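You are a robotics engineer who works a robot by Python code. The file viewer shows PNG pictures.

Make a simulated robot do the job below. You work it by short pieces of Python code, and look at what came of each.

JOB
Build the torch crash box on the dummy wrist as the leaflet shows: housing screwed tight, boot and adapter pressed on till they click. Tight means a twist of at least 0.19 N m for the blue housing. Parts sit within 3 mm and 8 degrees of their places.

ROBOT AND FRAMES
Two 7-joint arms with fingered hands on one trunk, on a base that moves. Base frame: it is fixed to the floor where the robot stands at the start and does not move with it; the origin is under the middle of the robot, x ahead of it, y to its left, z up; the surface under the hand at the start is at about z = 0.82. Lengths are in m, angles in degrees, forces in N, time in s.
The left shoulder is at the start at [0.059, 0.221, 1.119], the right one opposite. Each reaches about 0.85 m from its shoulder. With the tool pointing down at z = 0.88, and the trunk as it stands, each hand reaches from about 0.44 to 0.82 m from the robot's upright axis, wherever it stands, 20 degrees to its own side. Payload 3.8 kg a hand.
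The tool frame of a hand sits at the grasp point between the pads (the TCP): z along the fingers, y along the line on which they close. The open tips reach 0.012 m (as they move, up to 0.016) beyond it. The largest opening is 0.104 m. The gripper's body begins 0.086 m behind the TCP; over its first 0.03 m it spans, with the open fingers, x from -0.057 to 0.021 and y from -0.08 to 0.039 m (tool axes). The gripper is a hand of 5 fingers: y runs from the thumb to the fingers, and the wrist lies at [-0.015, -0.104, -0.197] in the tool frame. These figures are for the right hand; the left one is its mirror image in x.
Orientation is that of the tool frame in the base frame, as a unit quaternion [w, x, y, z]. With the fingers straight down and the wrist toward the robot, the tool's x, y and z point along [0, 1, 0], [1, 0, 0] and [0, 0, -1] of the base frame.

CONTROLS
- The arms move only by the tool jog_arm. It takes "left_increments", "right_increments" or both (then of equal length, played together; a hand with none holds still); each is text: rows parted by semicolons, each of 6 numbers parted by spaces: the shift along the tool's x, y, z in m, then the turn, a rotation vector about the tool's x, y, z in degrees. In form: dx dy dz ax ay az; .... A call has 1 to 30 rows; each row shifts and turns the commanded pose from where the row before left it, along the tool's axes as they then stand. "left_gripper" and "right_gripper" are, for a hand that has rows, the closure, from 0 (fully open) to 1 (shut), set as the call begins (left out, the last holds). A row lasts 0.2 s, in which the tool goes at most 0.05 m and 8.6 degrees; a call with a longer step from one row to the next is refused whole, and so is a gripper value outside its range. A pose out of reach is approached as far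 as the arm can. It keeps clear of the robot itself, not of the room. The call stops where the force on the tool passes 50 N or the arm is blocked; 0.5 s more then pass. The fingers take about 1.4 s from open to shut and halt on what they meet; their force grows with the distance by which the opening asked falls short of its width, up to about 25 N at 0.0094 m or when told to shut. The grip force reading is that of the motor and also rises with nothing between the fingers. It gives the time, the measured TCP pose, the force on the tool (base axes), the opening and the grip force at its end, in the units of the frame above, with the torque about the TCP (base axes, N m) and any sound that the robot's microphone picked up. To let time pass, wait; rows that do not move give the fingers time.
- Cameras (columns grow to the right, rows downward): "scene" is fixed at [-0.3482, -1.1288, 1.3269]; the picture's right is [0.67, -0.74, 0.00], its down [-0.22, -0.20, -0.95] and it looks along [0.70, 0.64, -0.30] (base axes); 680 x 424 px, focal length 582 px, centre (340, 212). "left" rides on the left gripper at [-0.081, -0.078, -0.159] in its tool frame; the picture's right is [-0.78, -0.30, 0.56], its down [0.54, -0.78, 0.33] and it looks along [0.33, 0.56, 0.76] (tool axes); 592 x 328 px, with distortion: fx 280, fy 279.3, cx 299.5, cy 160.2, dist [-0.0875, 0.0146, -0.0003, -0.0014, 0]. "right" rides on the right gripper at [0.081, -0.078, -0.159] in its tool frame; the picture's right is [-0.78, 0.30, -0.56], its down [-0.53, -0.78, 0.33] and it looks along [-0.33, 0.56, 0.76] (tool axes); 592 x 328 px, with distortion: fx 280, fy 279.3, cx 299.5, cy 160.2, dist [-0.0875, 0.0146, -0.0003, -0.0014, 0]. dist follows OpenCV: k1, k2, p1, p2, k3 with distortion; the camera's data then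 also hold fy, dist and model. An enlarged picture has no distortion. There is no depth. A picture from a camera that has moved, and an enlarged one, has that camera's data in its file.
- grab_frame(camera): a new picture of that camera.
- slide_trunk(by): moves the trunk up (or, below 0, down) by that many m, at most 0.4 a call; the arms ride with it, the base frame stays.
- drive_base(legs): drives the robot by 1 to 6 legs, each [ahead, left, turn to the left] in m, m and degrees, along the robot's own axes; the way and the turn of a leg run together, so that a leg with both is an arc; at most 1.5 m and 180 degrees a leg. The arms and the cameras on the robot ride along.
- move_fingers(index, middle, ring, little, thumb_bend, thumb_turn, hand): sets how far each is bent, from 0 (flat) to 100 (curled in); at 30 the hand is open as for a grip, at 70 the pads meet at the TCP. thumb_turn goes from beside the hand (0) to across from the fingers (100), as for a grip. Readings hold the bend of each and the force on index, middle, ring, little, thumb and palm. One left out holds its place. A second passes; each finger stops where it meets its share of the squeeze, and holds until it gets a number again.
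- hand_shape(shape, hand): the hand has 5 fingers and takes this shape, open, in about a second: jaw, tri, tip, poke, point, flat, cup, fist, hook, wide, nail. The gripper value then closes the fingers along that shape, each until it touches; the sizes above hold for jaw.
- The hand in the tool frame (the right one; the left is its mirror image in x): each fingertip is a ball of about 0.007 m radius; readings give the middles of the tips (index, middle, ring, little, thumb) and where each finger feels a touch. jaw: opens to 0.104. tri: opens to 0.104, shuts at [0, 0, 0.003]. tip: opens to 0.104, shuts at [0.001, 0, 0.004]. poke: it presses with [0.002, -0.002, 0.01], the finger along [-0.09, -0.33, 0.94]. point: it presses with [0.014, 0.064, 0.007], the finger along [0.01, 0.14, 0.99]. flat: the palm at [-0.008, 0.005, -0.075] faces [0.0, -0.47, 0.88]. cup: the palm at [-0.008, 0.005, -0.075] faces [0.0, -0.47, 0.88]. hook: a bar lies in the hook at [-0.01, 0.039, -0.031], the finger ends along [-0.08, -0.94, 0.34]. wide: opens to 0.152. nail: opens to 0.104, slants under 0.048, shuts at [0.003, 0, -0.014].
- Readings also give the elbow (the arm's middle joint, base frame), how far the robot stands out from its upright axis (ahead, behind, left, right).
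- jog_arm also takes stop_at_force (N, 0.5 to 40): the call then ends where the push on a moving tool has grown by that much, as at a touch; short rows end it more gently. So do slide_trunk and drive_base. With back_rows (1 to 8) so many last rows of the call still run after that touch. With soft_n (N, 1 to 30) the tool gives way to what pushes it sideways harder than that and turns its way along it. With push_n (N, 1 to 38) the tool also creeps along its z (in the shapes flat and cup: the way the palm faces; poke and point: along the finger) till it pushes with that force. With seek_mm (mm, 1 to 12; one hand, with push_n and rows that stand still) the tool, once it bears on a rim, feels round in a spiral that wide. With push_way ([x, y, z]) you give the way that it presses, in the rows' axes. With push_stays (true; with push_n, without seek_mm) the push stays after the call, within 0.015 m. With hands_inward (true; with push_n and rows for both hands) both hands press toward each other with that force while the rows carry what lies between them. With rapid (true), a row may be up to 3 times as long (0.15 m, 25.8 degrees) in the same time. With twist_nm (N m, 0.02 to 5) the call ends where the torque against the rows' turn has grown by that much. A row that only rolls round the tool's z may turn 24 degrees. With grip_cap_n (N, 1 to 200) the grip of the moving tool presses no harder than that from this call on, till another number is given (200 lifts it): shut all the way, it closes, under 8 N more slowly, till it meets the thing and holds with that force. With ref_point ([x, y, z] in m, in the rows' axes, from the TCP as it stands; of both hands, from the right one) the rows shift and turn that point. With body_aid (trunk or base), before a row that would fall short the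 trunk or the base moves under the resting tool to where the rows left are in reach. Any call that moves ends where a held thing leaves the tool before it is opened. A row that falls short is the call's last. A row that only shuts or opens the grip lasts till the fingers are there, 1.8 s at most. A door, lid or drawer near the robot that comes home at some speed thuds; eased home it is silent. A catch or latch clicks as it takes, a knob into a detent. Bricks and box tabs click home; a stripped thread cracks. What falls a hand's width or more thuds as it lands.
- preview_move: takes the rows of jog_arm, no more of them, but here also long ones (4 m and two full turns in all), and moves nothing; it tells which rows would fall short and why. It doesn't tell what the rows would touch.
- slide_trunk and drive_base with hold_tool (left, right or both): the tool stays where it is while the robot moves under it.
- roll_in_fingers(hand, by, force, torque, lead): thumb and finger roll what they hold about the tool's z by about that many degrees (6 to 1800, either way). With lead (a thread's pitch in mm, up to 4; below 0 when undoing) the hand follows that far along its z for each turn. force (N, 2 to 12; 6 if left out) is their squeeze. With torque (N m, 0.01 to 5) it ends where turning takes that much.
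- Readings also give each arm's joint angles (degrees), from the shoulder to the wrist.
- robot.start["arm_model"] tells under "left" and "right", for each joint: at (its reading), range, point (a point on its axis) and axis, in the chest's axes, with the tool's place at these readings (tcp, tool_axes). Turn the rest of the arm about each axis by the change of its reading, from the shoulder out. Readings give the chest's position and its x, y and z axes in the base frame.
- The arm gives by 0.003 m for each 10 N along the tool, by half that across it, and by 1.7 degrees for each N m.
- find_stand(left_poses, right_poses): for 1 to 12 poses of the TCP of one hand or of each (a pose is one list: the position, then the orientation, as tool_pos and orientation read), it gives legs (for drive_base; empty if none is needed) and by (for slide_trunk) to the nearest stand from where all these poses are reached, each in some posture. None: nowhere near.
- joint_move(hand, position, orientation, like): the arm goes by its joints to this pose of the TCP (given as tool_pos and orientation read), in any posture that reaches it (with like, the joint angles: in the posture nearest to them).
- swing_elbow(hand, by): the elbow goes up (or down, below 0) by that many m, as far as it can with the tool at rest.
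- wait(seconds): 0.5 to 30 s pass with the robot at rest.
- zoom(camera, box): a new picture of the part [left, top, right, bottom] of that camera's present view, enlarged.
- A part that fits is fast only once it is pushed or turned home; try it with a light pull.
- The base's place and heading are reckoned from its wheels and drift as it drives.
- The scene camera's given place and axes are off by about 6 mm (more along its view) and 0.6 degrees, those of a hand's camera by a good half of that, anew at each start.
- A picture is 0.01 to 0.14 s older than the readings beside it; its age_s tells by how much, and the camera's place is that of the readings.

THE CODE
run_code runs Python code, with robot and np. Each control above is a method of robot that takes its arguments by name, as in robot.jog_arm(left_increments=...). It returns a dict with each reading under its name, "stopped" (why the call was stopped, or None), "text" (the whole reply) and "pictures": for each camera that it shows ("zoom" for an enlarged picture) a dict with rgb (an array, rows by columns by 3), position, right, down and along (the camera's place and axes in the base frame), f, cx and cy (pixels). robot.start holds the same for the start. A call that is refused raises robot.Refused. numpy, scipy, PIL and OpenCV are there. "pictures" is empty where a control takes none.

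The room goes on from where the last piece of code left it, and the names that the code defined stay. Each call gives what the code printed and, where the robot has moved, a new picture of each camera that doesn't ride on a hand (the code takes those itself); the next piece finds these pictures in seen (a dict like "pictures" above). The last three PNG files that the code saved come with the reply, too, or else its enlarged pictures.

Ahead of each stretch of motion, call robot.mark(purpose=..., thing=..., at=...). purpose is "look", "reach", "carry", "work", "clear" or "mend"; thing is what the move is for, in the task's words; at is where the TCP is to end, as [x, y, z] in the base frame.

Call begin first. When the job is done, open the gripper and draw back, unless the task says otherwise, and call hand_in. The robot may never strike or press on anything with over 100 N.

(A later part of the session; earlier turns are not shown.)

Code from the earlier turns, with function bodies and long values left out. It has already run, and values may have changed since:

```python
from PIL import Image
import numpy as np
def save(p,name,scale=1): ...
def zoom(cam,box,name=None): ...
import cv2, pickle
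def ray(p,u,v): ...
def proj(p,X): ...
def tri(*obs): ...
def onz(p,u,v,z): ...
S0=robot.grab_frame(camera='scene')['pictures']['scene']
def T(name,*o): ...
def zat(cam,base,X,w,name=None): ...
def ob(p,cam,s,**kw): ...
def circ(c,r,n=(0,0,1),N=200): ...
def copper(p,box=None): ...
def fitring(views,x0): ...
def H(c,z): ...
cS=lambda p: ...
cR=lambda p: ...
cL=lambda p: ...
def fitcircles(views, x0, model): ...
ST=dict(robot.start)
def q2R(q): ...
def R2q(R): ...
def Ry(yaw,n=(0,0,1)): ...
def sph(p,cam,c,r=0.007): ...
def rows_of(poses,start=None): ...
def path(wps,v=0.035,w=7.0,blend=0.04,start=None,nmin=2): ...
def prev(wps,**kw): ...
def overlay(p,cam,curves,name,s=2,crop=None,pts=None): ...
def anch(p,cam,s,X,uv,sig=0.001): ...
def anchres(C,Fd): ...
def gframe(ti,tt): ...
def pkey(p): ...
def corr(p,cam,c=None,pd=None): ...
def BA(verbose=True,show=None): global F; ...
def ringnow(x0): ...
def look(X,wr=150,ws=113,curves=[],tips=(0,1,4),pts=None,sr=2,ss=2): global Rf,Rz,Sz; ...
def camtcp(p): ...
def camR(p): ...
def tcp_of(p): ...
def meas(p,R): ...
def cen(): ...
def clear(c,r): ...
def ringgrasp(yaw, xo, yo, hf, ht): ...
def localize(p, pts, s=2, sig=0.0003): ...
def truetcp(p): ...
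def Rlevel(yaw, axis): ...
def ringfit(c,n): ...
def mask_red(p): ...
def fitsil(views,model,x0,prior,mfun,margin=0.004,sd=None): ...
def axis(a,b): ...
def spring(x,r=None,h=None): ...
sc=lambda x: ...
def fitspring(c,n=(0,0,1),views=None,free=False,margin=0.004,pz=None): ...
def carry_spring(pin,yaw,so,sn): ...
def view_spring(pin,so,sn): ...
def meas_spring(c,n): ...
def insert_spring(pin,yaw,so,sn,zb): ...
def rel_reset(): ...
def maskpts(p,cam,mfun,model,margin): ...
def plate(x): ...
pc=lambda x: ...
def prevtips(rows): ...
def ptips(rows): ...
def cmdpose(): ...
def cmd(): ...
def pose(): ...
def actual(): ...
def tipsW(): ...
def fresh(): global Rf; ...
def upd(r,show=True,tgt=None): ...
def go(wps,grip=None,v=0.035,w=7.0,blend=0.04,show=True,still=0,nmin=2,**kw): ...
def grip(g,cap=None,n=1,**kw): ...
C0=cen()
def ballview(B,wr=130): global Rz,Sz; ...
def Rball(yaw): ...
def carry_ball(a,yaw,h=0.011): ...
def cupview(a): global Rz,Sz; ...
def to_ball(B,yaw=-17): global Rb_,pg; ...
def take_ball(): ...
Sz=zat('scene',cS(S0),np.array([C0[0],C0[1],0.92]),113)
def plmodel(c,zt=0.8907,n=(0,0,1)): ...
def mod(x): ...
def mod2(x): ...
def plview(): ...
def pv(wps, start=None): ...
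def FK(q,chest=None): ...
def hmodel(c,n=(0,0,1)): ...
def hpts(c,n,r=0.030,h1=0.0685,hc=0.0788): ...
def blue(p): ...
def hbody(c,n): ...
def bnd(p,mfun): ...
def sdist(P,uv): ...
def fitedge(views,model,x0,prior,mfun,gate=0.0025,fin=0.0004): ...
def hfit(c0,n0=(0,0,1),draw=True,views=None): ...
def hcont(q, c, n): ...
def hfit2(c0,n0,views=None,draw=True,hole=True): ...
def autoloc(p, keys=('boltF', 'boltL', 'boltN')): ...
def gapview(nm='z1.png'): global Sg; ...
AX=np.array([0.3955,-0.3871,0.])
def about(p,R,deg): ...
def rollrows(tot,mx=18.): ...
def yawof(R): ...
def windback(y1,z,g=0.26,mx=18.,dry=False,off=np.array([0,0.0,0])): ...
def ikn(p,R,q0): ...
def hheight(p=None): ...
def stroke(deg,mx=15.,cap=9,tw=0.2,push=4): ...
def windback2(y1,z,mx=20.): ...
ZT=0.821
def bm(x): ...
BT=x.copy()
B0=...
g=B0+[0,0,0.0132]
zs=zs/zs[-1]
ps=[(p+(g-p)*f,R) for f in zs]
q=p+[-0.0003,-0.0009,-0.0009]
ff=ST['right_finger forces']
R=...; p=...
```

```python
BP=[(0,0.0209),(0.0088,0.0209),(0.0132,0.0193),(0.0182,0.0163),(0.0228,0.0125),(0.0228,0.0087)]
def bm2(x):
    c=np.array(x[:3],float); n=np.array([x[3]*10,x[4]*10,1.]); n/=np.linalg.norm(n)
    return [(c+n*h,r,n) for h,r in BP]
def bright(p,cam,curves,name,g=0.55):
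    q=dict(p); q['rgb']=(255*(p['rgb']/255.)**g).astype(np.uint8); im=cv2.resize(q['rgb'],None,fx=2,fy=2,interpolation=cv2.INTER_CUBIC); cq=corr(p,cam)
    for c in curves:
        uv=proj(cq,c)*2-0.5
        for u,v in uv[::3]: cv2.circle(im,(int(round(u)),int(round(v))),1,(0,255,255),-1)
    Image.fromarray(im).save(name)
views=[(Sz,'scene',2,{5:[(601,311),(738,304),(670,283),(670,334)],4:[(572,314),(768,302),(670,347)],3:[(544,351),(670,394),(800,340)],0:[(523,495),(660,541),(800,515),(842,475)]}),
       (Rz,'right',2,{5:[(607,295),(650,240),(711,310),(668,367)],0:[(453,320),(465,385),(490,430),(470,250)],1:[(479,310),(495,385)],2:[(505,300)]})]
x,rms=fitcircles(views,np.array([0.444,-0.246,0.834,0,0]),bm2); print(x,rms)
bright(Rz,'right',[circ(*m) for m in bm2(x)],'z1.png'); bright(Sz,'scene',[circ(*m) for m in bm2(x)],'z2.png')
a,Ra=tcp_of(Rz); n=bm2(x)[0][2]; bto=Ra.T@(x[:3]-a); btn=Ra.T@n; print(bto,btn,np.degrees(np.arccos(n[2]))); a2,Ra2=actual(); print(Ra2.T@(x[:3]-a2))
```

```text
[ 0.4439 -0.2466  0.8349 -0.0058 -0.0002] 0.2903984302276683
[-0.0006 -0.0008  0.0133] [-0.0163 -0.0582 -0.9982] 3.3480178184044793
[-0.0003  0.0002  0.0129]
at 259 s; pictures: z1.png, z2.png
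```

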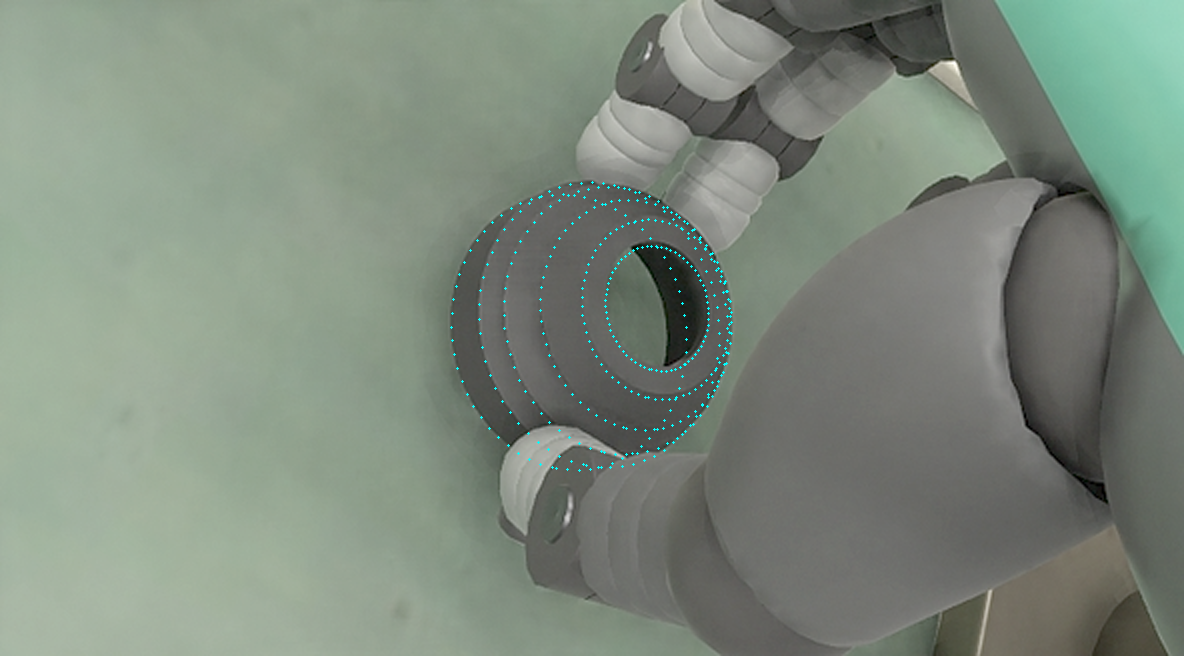

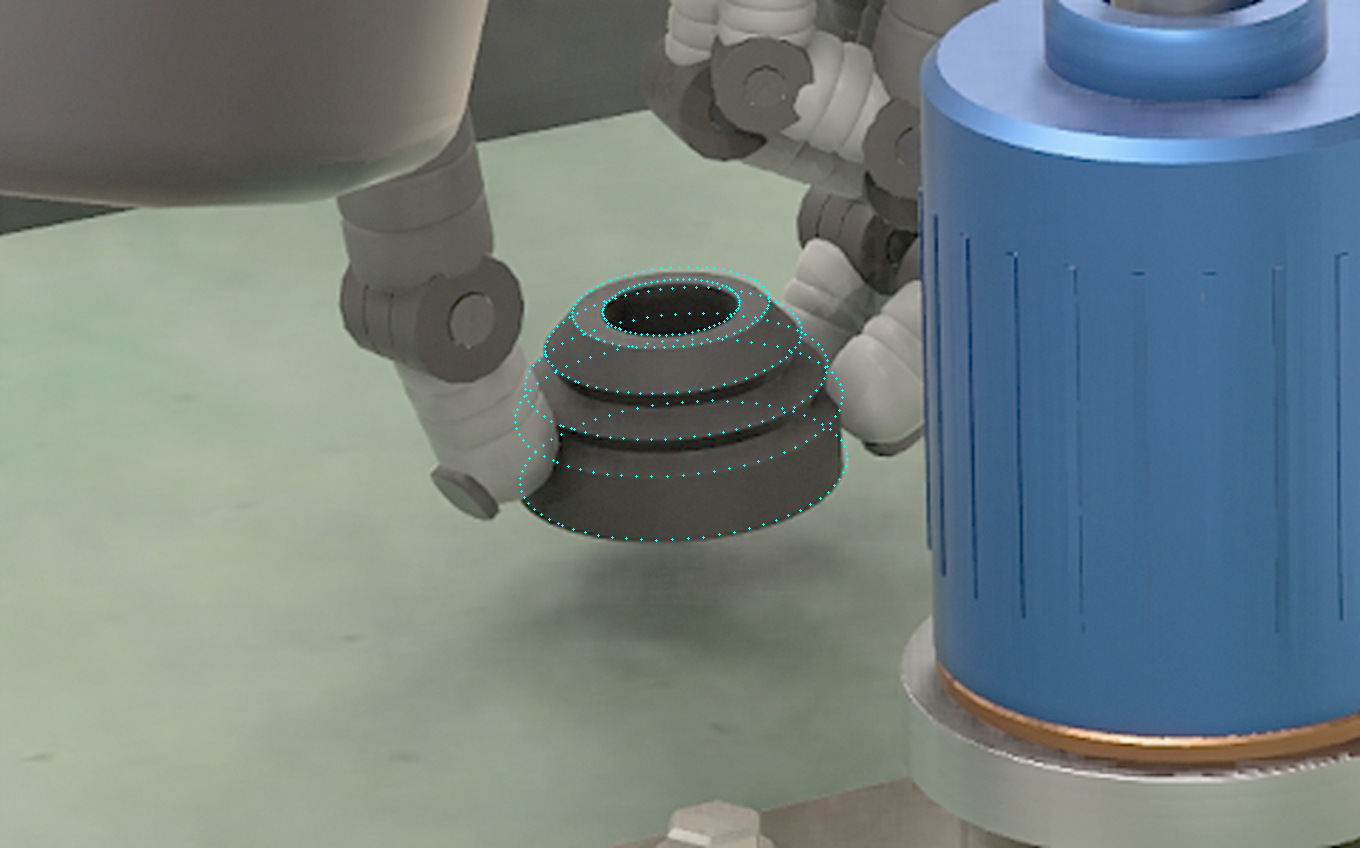

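```python
bto=np.array([-0.0005,-0.0004,0.0131]); SH=np.array([0.3957,-0.3867,0.9774])
Rp=Rlevel(-2,btn); pp=SH+[0,0,-0.004]-Rp@bto
p,R=cmd(); d=p-pp; d[2]=0; d/=np.linalg.norm(d); top=pp+[0,0,0.022]
wps=[(p+[0,0,0.09],R),(top+d*0.075+[0,0,0.003],Rp),(top,Rp),(pp,Rp)]
r=prev(wps,v=0.024,blend=0.016)
def btview(wr=300,ws=113):
    a,Ra=actual(); c=a+Ra@bto; n=Ra@btn
    look(c+[0,0,-0.01],wr=wr,ws=ws,curves=[circ(c+n*h,r,n) for h,r in (BP[0],BP[5])],tips=(),pts=[F[k] for k in('boltF','boltL','boltN','labA','labB')]); print(c,n); return c,n
if r['text'].startswith('every'):
    go(wps,v=0.024,blend=0.016); c,n=btview()
```

```text
15 every row is in reach
right fingertips at the last pose, as now bent (base frame): [[0.421, -0.378, 0.982], [0.42, -0.396, 0.981], [0.395, -0.41, 1.052], [0.395, -0.422, 1.057], [0.37, -0.385, 0.985]]
t 262.1 stop None cmd [ 0.3969 -0.386   0.9864] err [ 1.2  1.7 -0.4] yaw -1.9 z [-0.062 -0.01 ] F [-0.7, -0.8, -0.1] T [0.02, -0.01, -0.04] w 0.0366 ff [2.6, 2.7, 0.0, 0.0, 4.4, 0.0] J [87.0, 108.4, -64.0, 131.9, 85.8, -67.8, 29.1]
  >> ['roll: [60.0, -130.0]'] [[0.0061, 0.0191, 0.004], [-0.0066, 0.0192, 0.0045], None, None, [-0.0001, -0.0212, 0.0051]]
[ 0.3969 -0.3849  0.973 ] [ 0.0035 -0.0043  1.    ]
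at 262 s; pictures: scene, z1.png, z2.png
```

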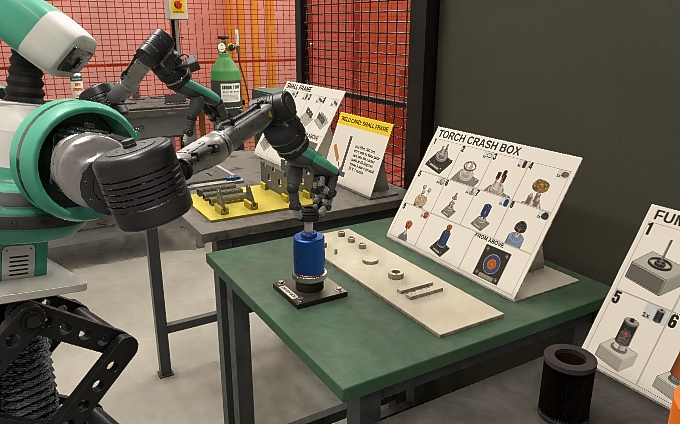

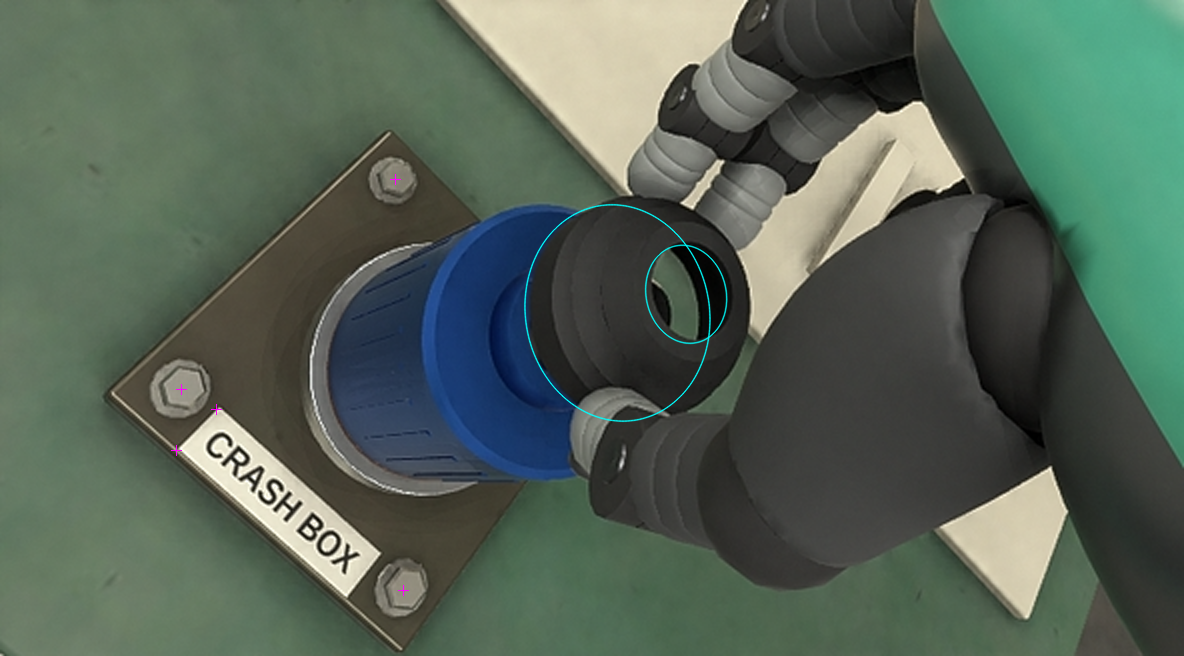

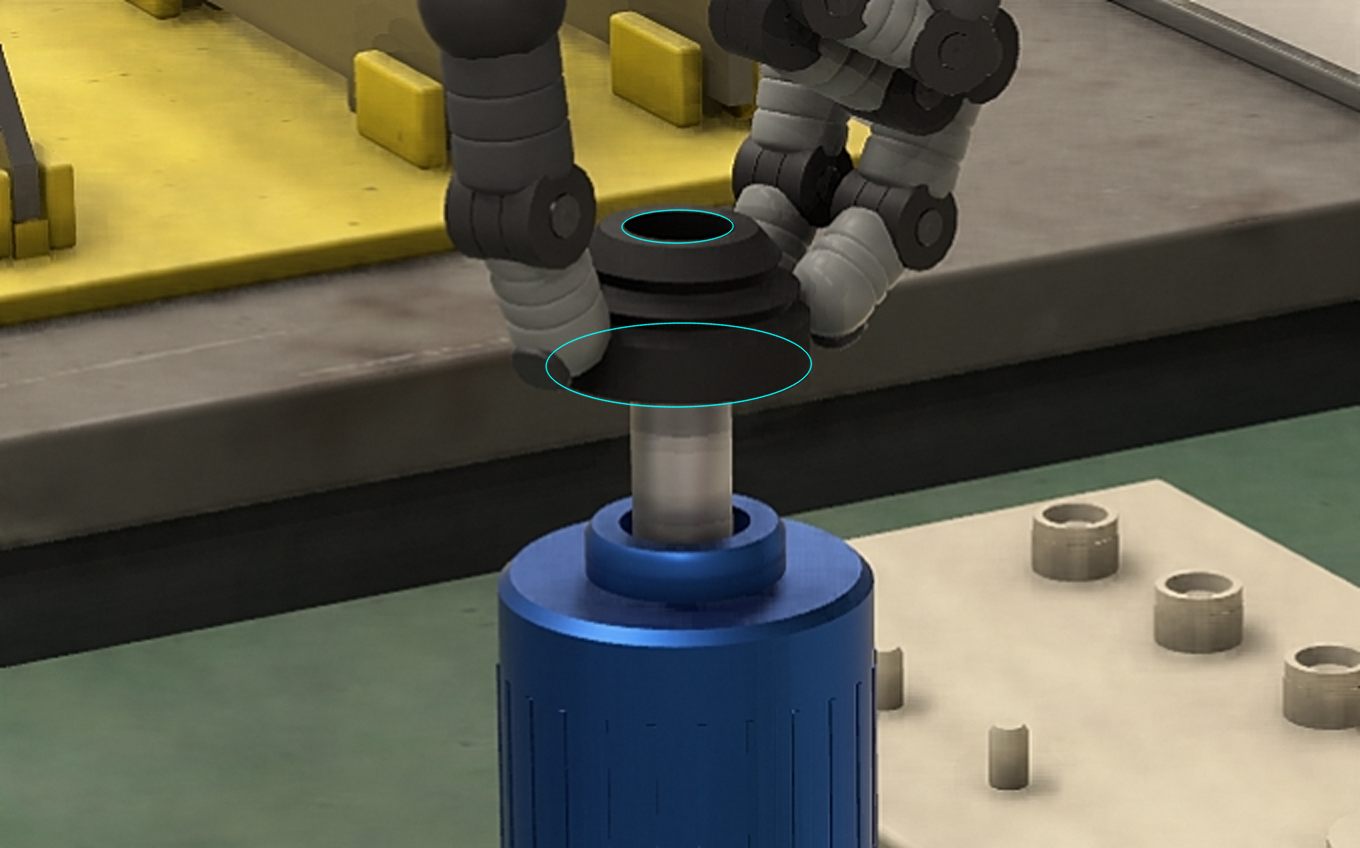

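```python
p,R=cmd(); dxy=np.array([-0.0004,-0.0007,0])
zs=np.cumsum([0.001,0.0015,0.002,0.002,0.0018,0.0015,0.0015,0.0015,0.0015,0.0015,0.0018,0.002,0.0015,0.001])
ps=[(p+dxy*min(1,(i+1)/2)-[0,0,z],R) for i,z in enumerate(zs)]; print(zs[-1])
upd(robot.jog_arm(right_increments=rows_of(ps),stop_at_force=3),True,ps[-1])
c,n=btview()
```

```text
0.0221
t 265.3 stop None cmd [ 0.3965 -0.3867  0.9643] err [-0.6  0.8 -0.8] yaw -1.9 z [-0.061 -0.013] F [-0.5, -0.5, 0.4] T [-0.02, -0.01, -0.02] w 0.0366 ff [2.6, 2.5, 0.0, 0.0, 4.4, 0.0] J [85.1, 109.6, -66.7, 132.9, 83.2, -63.7, 29.7]
  >> ['roll: [70.0, -130.0]'] [[0.0054, 0.0194, 0.0044], [-0.0057, 0.0193, 0.0039], None, None, [-0.0004, -0.0212, 0.0052]]
[ 0.3946 -0.3866  0.9505] [ 0.0028 -0.0018  1.    ]
at 265 s; pictures: scene, z1.png, z2.png
```

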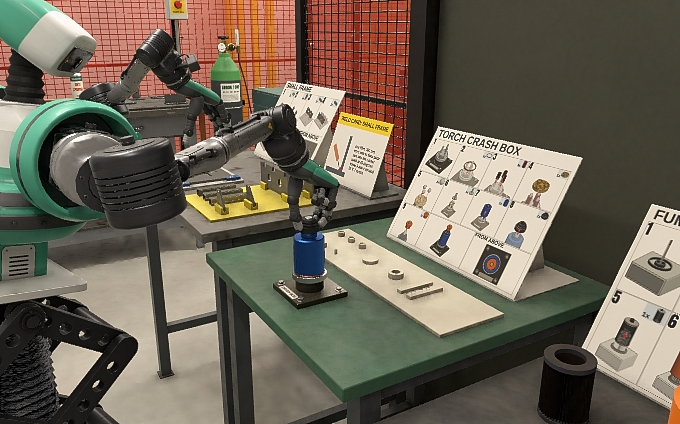

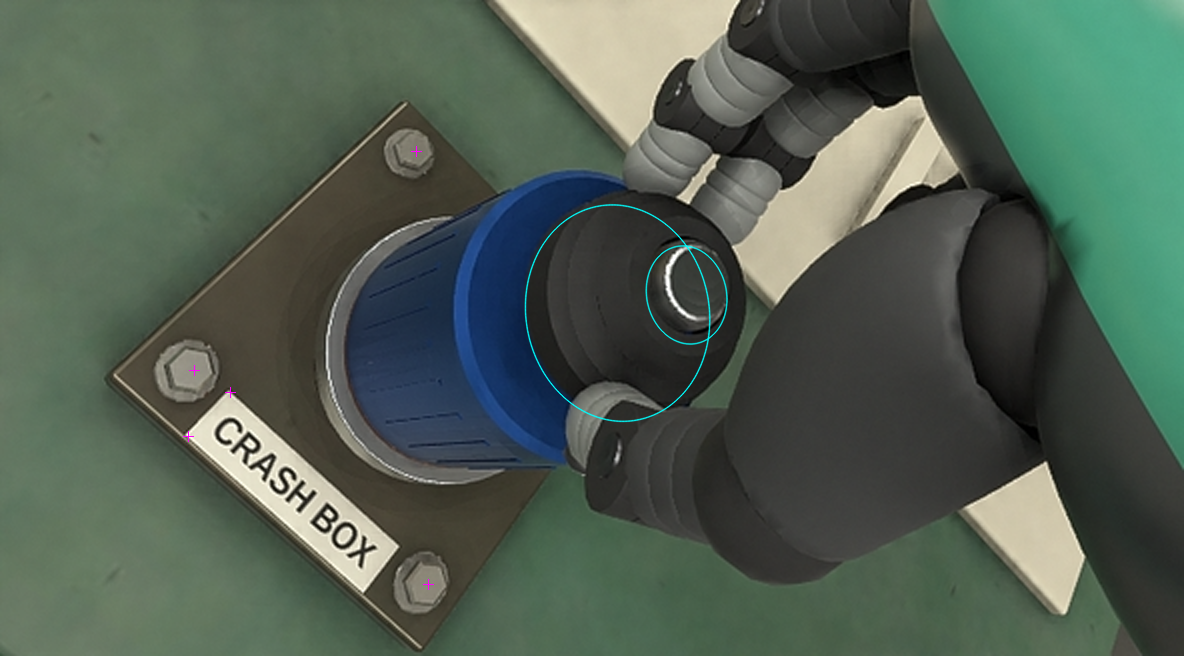

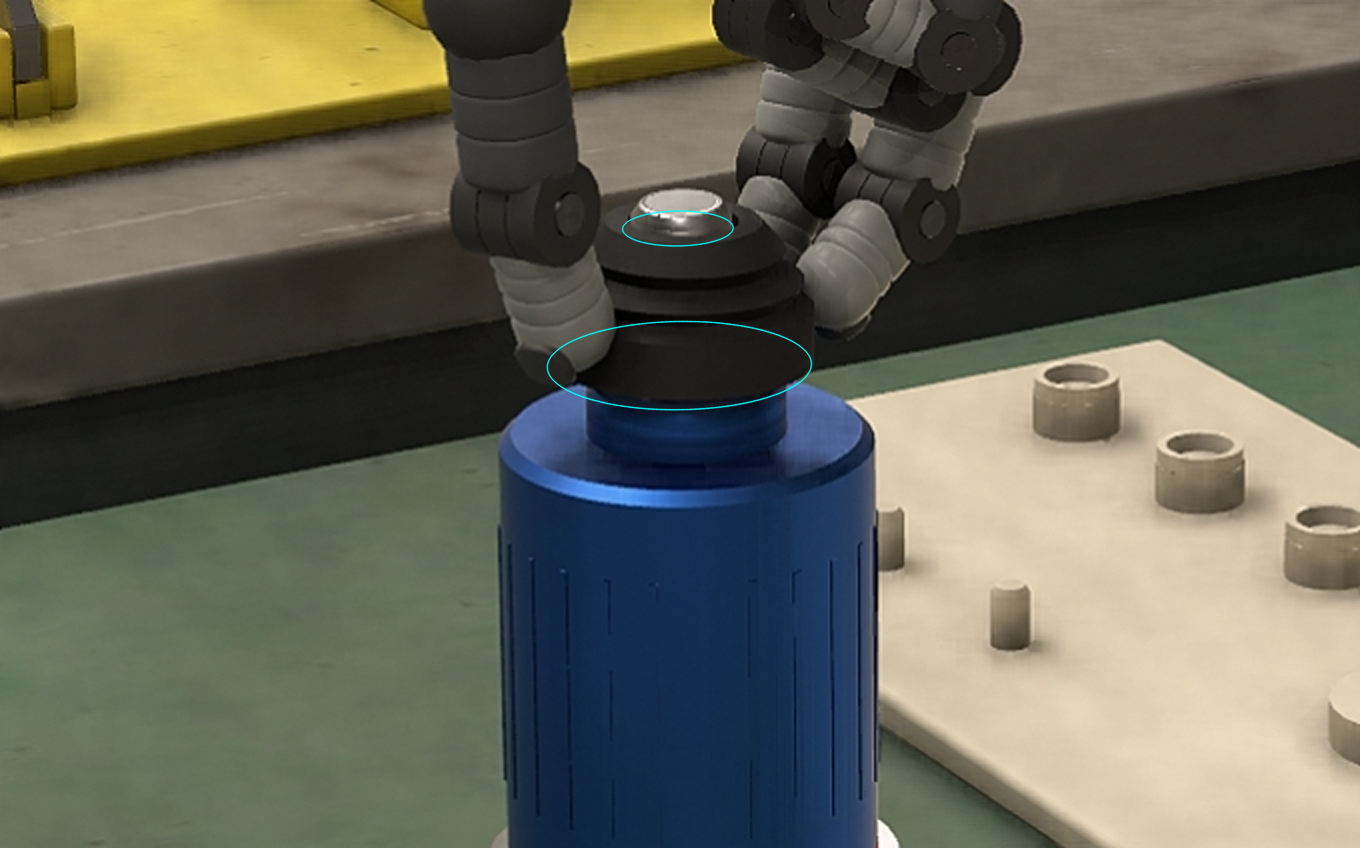

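```python
p,R=cmd(); dxy=np.array([0.0,-0.0004,0])
robot.mark(purpose='work',thing='black boot',at=[float(p[0]),float(p[1]),0.953])
zs=np.cumsum([0.001]*12)
ps=[(p+dxy*min(1,(i+1)/2)-[0,0,z],R) for i,z in enumerate(zs)]
upd(robot.jog_arm(right_increments=rows_of(ps),stop_at_force=5),True,ps[-1])
c,n=btview(ws=80)
```

```text
t 268.3 stop None cmd [ 0.3965 -0.3871  0.9523] err [ 0.3 -0.   1.2] yaw -1.9 z [-0.058 -0.013] F [-0.1, 1.2, 0.7] T [0.01, -0.03, -0.01] w 0.0367 ff [2.8, 2.6, 0.0, 0.0, 4.4, 0.0] J [84.0, 109.9, -68.0, 133.0, 81.9, -61.8, 30.0]
  >> ['roll: [70.0, -200.0]'] [[0.0052, 0.019, 0.0039], [-0.0058, 0.0181, 0.0041], None, None, [0.0008, -0.0215, 0.0046]]
[ 0.3956 -0.3878  0.9405] [-0.0003 -0.0014  1.    ]
at 268 s; pictures: scene, z1.png, z2.png
```

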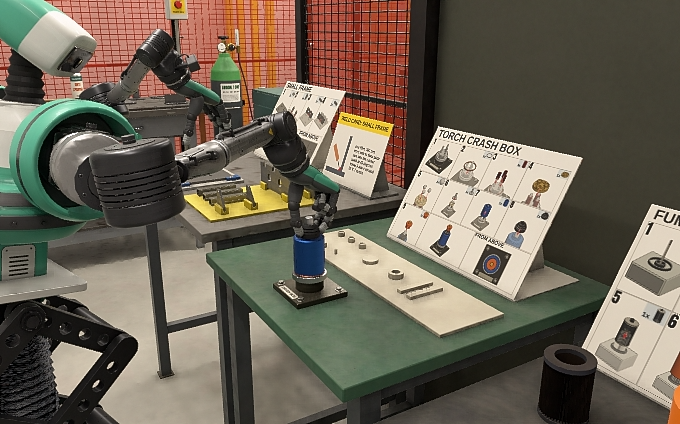

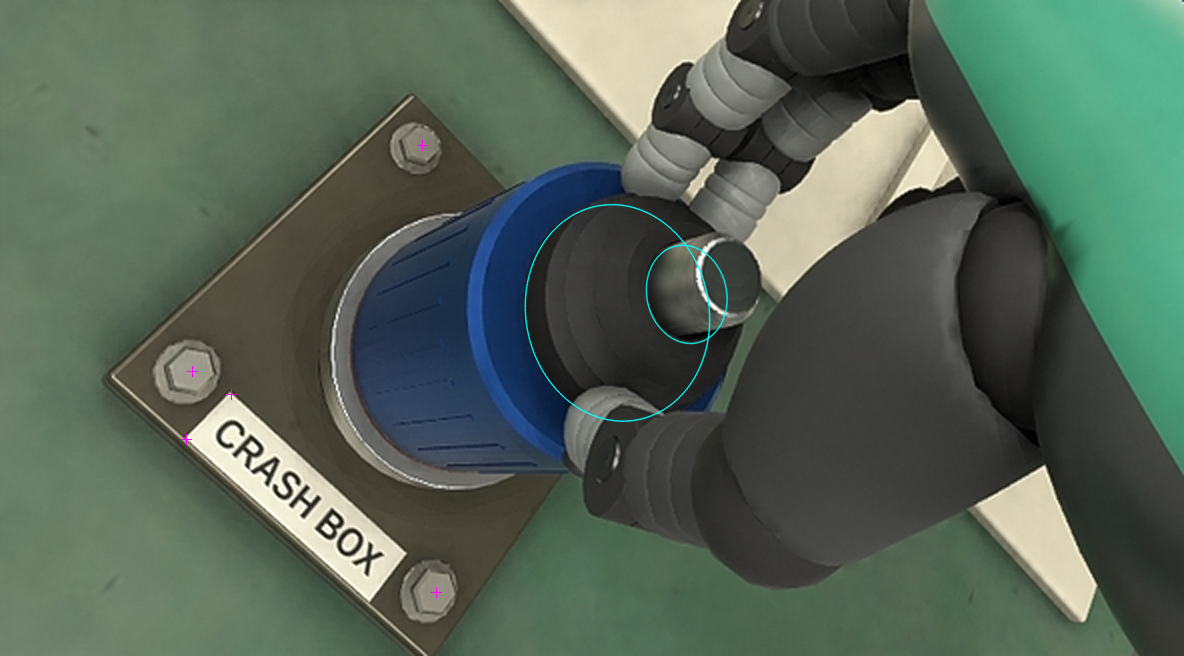

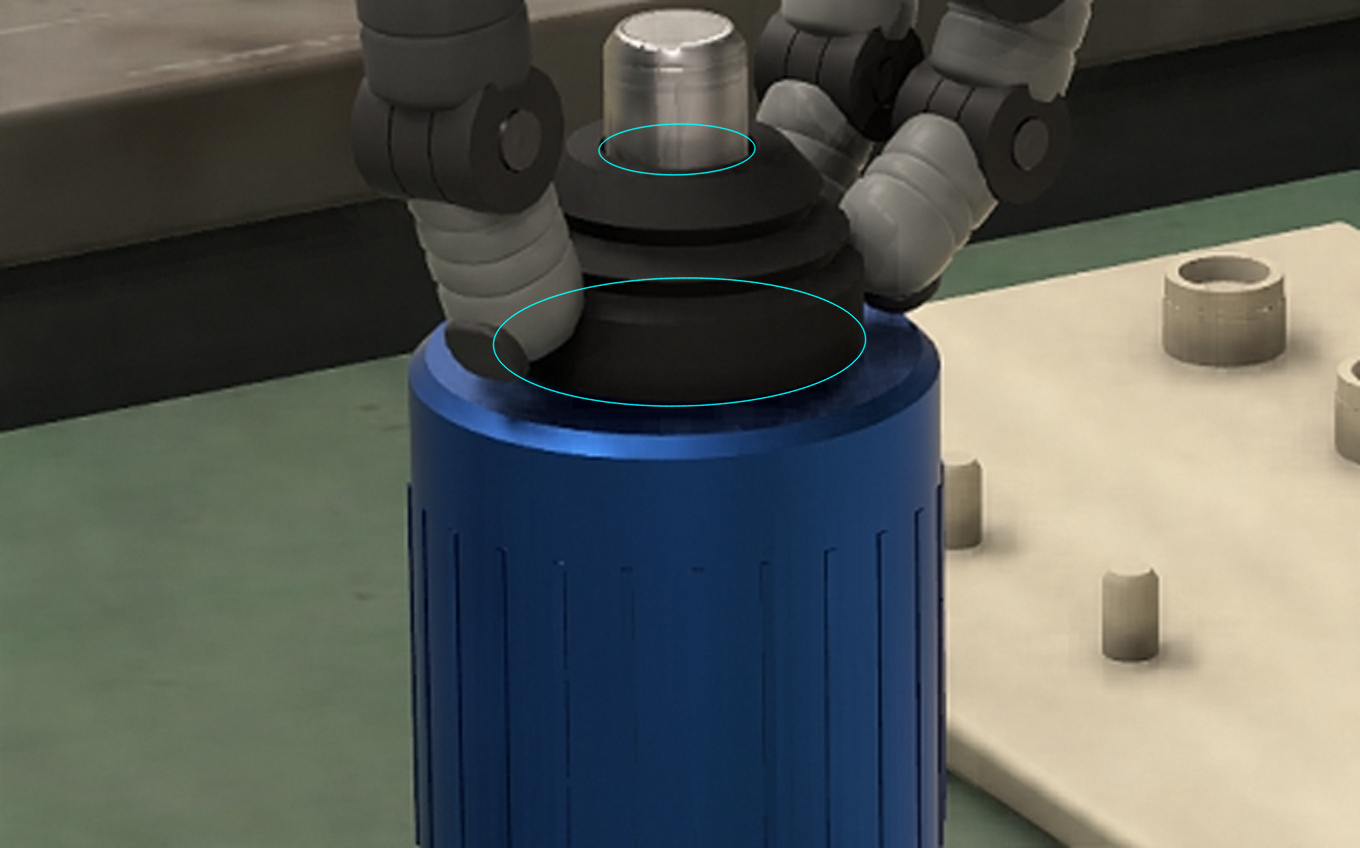

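```python
r=upd(robot.jog_arm(right_increments='; '.join(['0 0 0 0 0 0']*6),right_gripper=1.0,grip_cap_n=18,push_n=12),True,'lost')
print(r['text'][-400:]); print([k for k in r if not k.startswith(('left','right'))])
c,n=btview(ws=80)
```

```text
t 269.7 stop None cmd [ 0.3963 -0.3876  0.946 ] err [0.3 1.2 7.3] yaw -2.0 z [-0.054 -0.014] F [-1.1, 0.8, 11.8] T [-0.01, 0.09, 0.03] w 0.0333 ff [10.5, 8.0, 0.1, 0.0, 19.2, 0.0] J [83.7, 110.1, -68.2, 133.3, 81.3, -61.0, 30.3]
  >> ['roll: [70.0, -200.0]', 'heard: snap'] [[0.0081, 0.0198, 0.0051], [-0.007, 0.0176, 0.003], None, None, [0.0001, -0.0212, 0.0049]]
3.3, 81.3, -61.0, 30.3]
right_elbow: [-0.0095, -0.5069, 1.1436]
right joints allow a turn about the tool's z of: [70.0, -200.0]
trunk travel left (down, up): [-0.199, 0.258]
robot x, y, heading: [0.0013, -0.0017, -0.1]
stands out: [0.505, 0.316, 0.341, 0.572]
chest position: [0.0209, 0.0015, 1.1212]
chest axes: [[0.9842, 0.0, -0.1771], [-0.0001, 1.0, -0.0008], [0.1771, 0.0008, 0.9842]]
heard: snap
['stopped', 'text', 'clock', 'trunk travel left (down, up)', 'robot x, y, heading', 'stands out', 'chest position', 'chest axes', 'heard', 'pictures']
[ 0.3955 -0.3871  0.9403] [-0.0043 -0.0006  1.    ]
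at 270 s; pictures: scene, z1.png, z2.png
```

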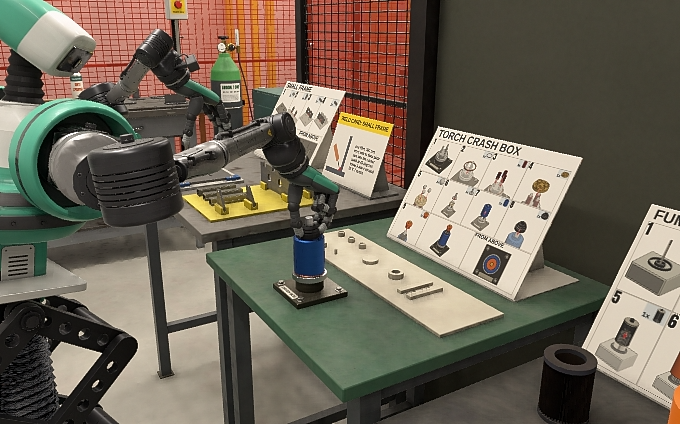

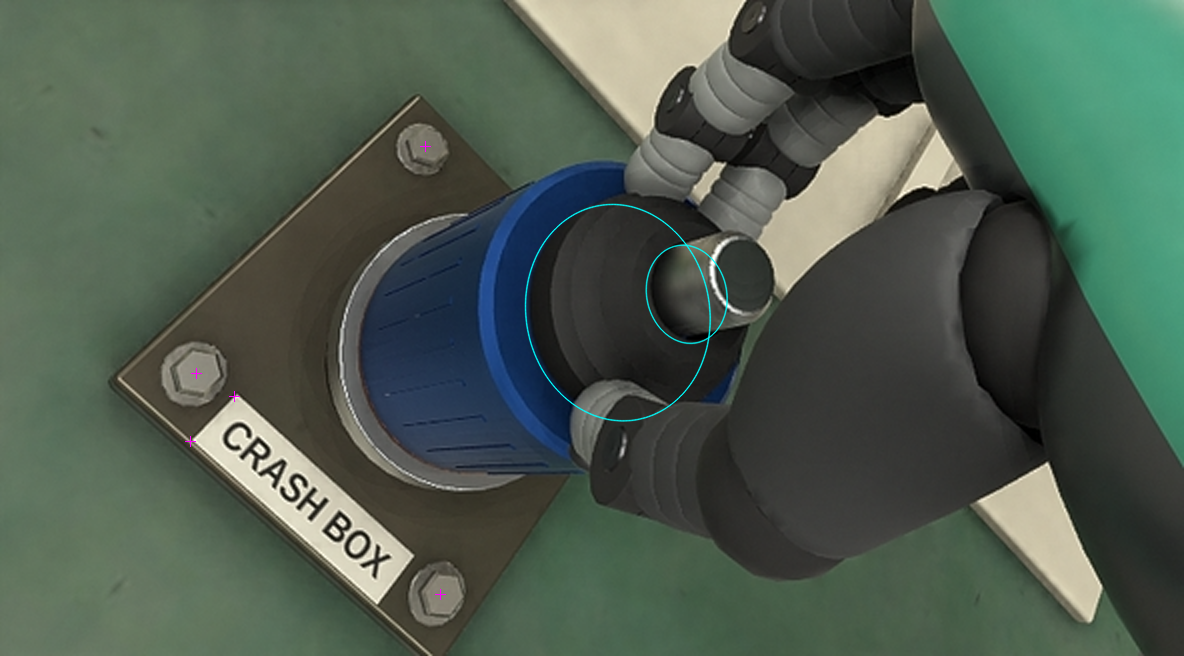

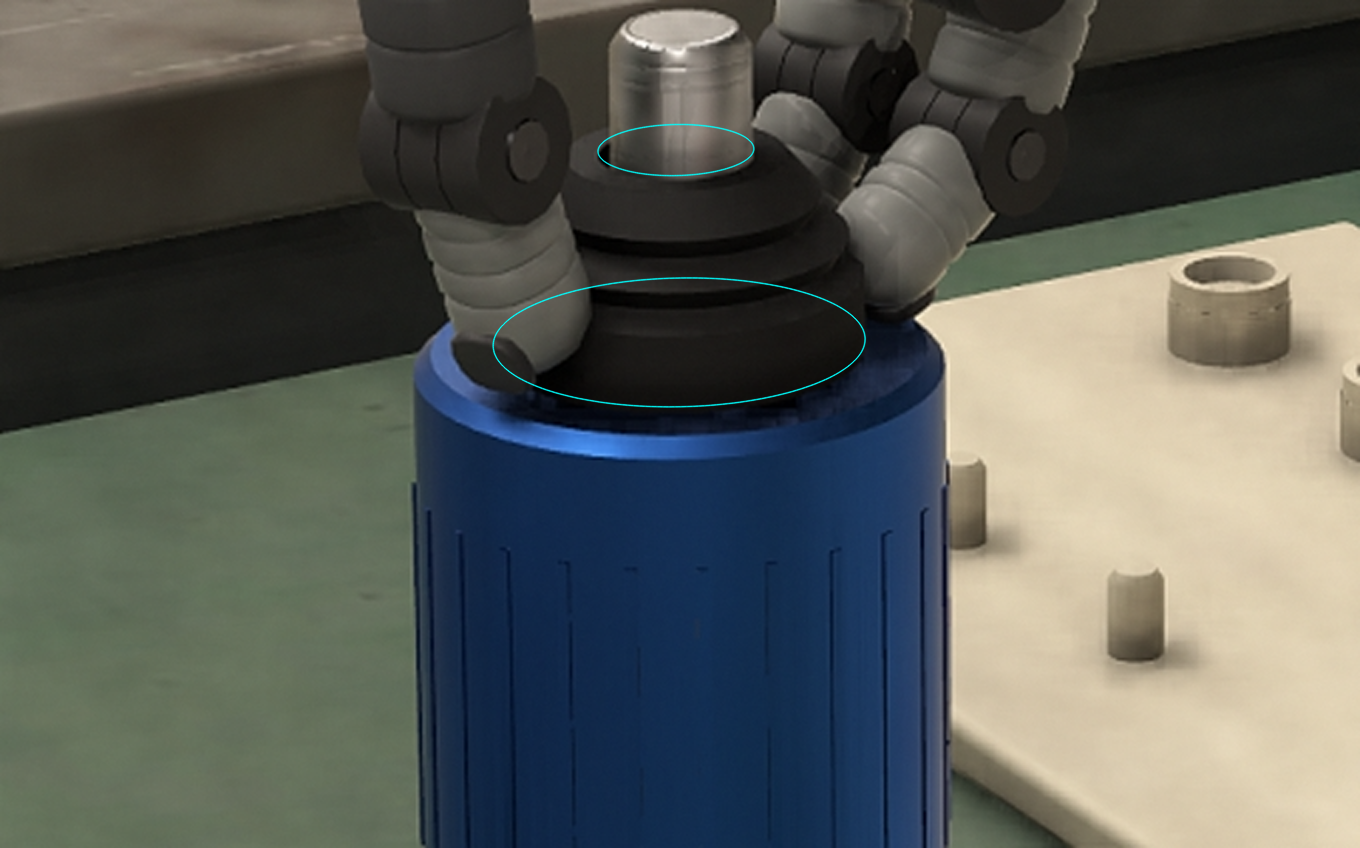

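```python
Sb0=zat('scene',cS(S0),np.array([C0[0],C0[1],0.955]),60)
p,R=cmd()
ps=[(p+[0,0,z],R) for z in (0.002,0.0045,0.0065,0.0078,0.0085,0.0085,0.0085)]
r=upd(robot.jog_arm(right_increments=rows_of(ps)),True,ps[-1])
Sb1=zat('scene',cS(S0),np.array([C0[0],C0[1],0.955]),60)
im=np.concatenate([Sb0['rgb'][:,140:540],Sb1['rgb'][:,140:540]],1); im=(255*(im/255.)**0.6).astype(np.uint8); Image.fromarray(cv2.resize(im,None,fx=2,fy=2,interpolation=cv2.INTER_CUBIC)).save('z1.png')
```

```text
t 271.2 stop None cmd [ 0.3963 -0.3876  0.9545] err [0.1 0.9 0.1] yaw -2.0 z [-0.058 -0.012] F [-0.6, 0.8, -2.9] T [-0.01, 0.03, 0.04] w 0.0312 ff [8.1, 7.2, 0.0, 0.2, 13.5, 0.0] J [83.8, 109.9, -67.6, 133.2, 81.9, -61.8, 30.2]
  >> ['roll: [70.0, -130.0]'] [[0.006, 0.02, 0.0039], [-0.0074, 0.0174, 0.0046], None, None, [-0.0007, -0.0202, 0.0053]]
at 271 s; pictures: scene, z1.png
```

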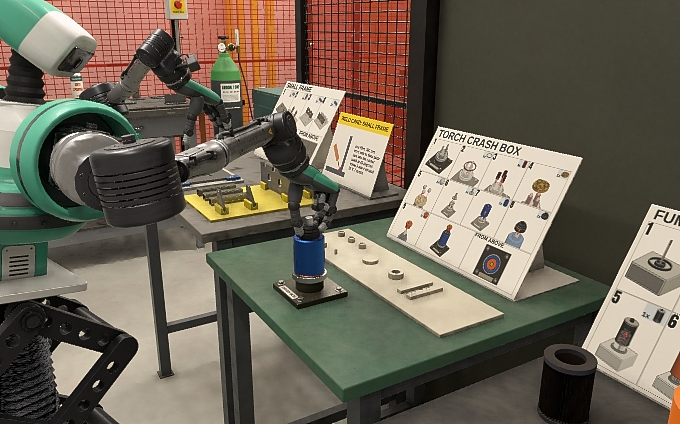

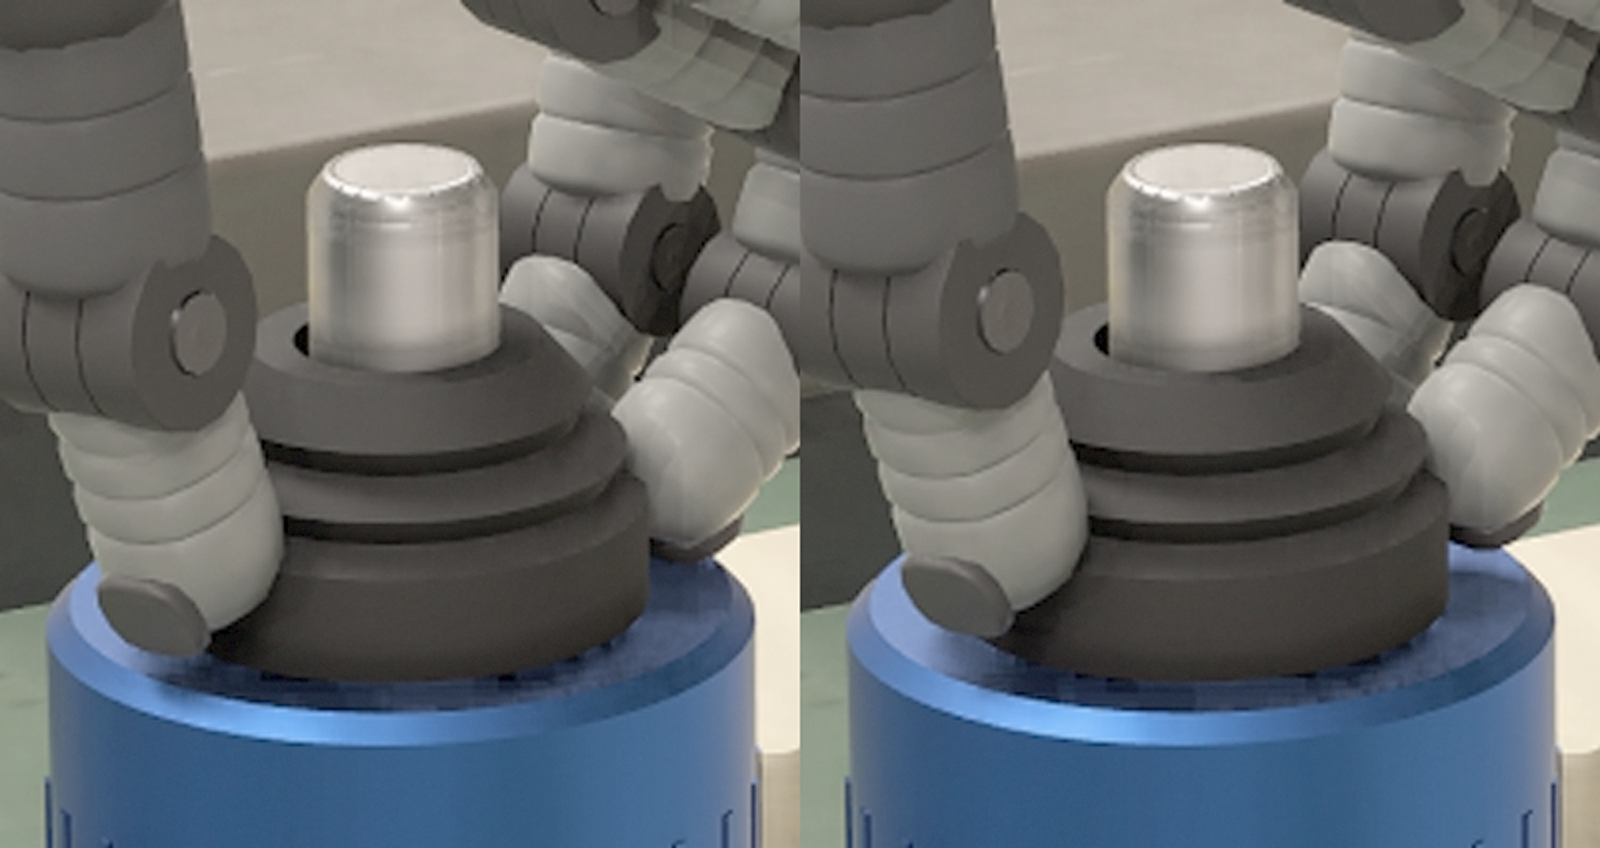

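```python
Lf=robot.grab_frame(camera='left')['pictures']['left']
X=np.array([0.85,-0.28,0.84]); print(proj(Lf,X))
ims=[]
for nm in ('R9b','R10b','Rad','Rb'):
    p_=globals()[nm]; print(nm,np.round(p_['position'],3),p_['f'],p_['rgb'].shape,np.round(proj(corr(p_,'right'),X)))
    ims.append(p_['rgb'])
Image.fromarray(cv2.resize(np.concatenate([np.concatenate(ims[:2],1),np.concatenate(ims[2:],1)],0),None,fx=1.5,fy=1.5,interpolation=cv2.INTER_CUBIC)).save('z1.png')
Image.fromarray(cv2.resize(Lf['rgb'],None,fx=2,fy=2,interpolation=cv2.INTER_CUBIC)).save('z2.png')
```

```text
[400.9219 -13.2239]
R9b [ 0.544 -0.208  1.032] 1541.3 (328, 592, 3) [283. 152.]
R10b [ 0.605 -0.129  1.028] 1217.2 (328, 592, 3) [281. 180.]
Rad [ 0.326 -0.366  1.237] 2360.6 (328, 592, 3) [295.  78.]
Rb [ 0.326 -0.366  1.237] 664.3 (328, 592, 3) [466.  39.]
at 271 s; pictures: z1.png, z2.png
```

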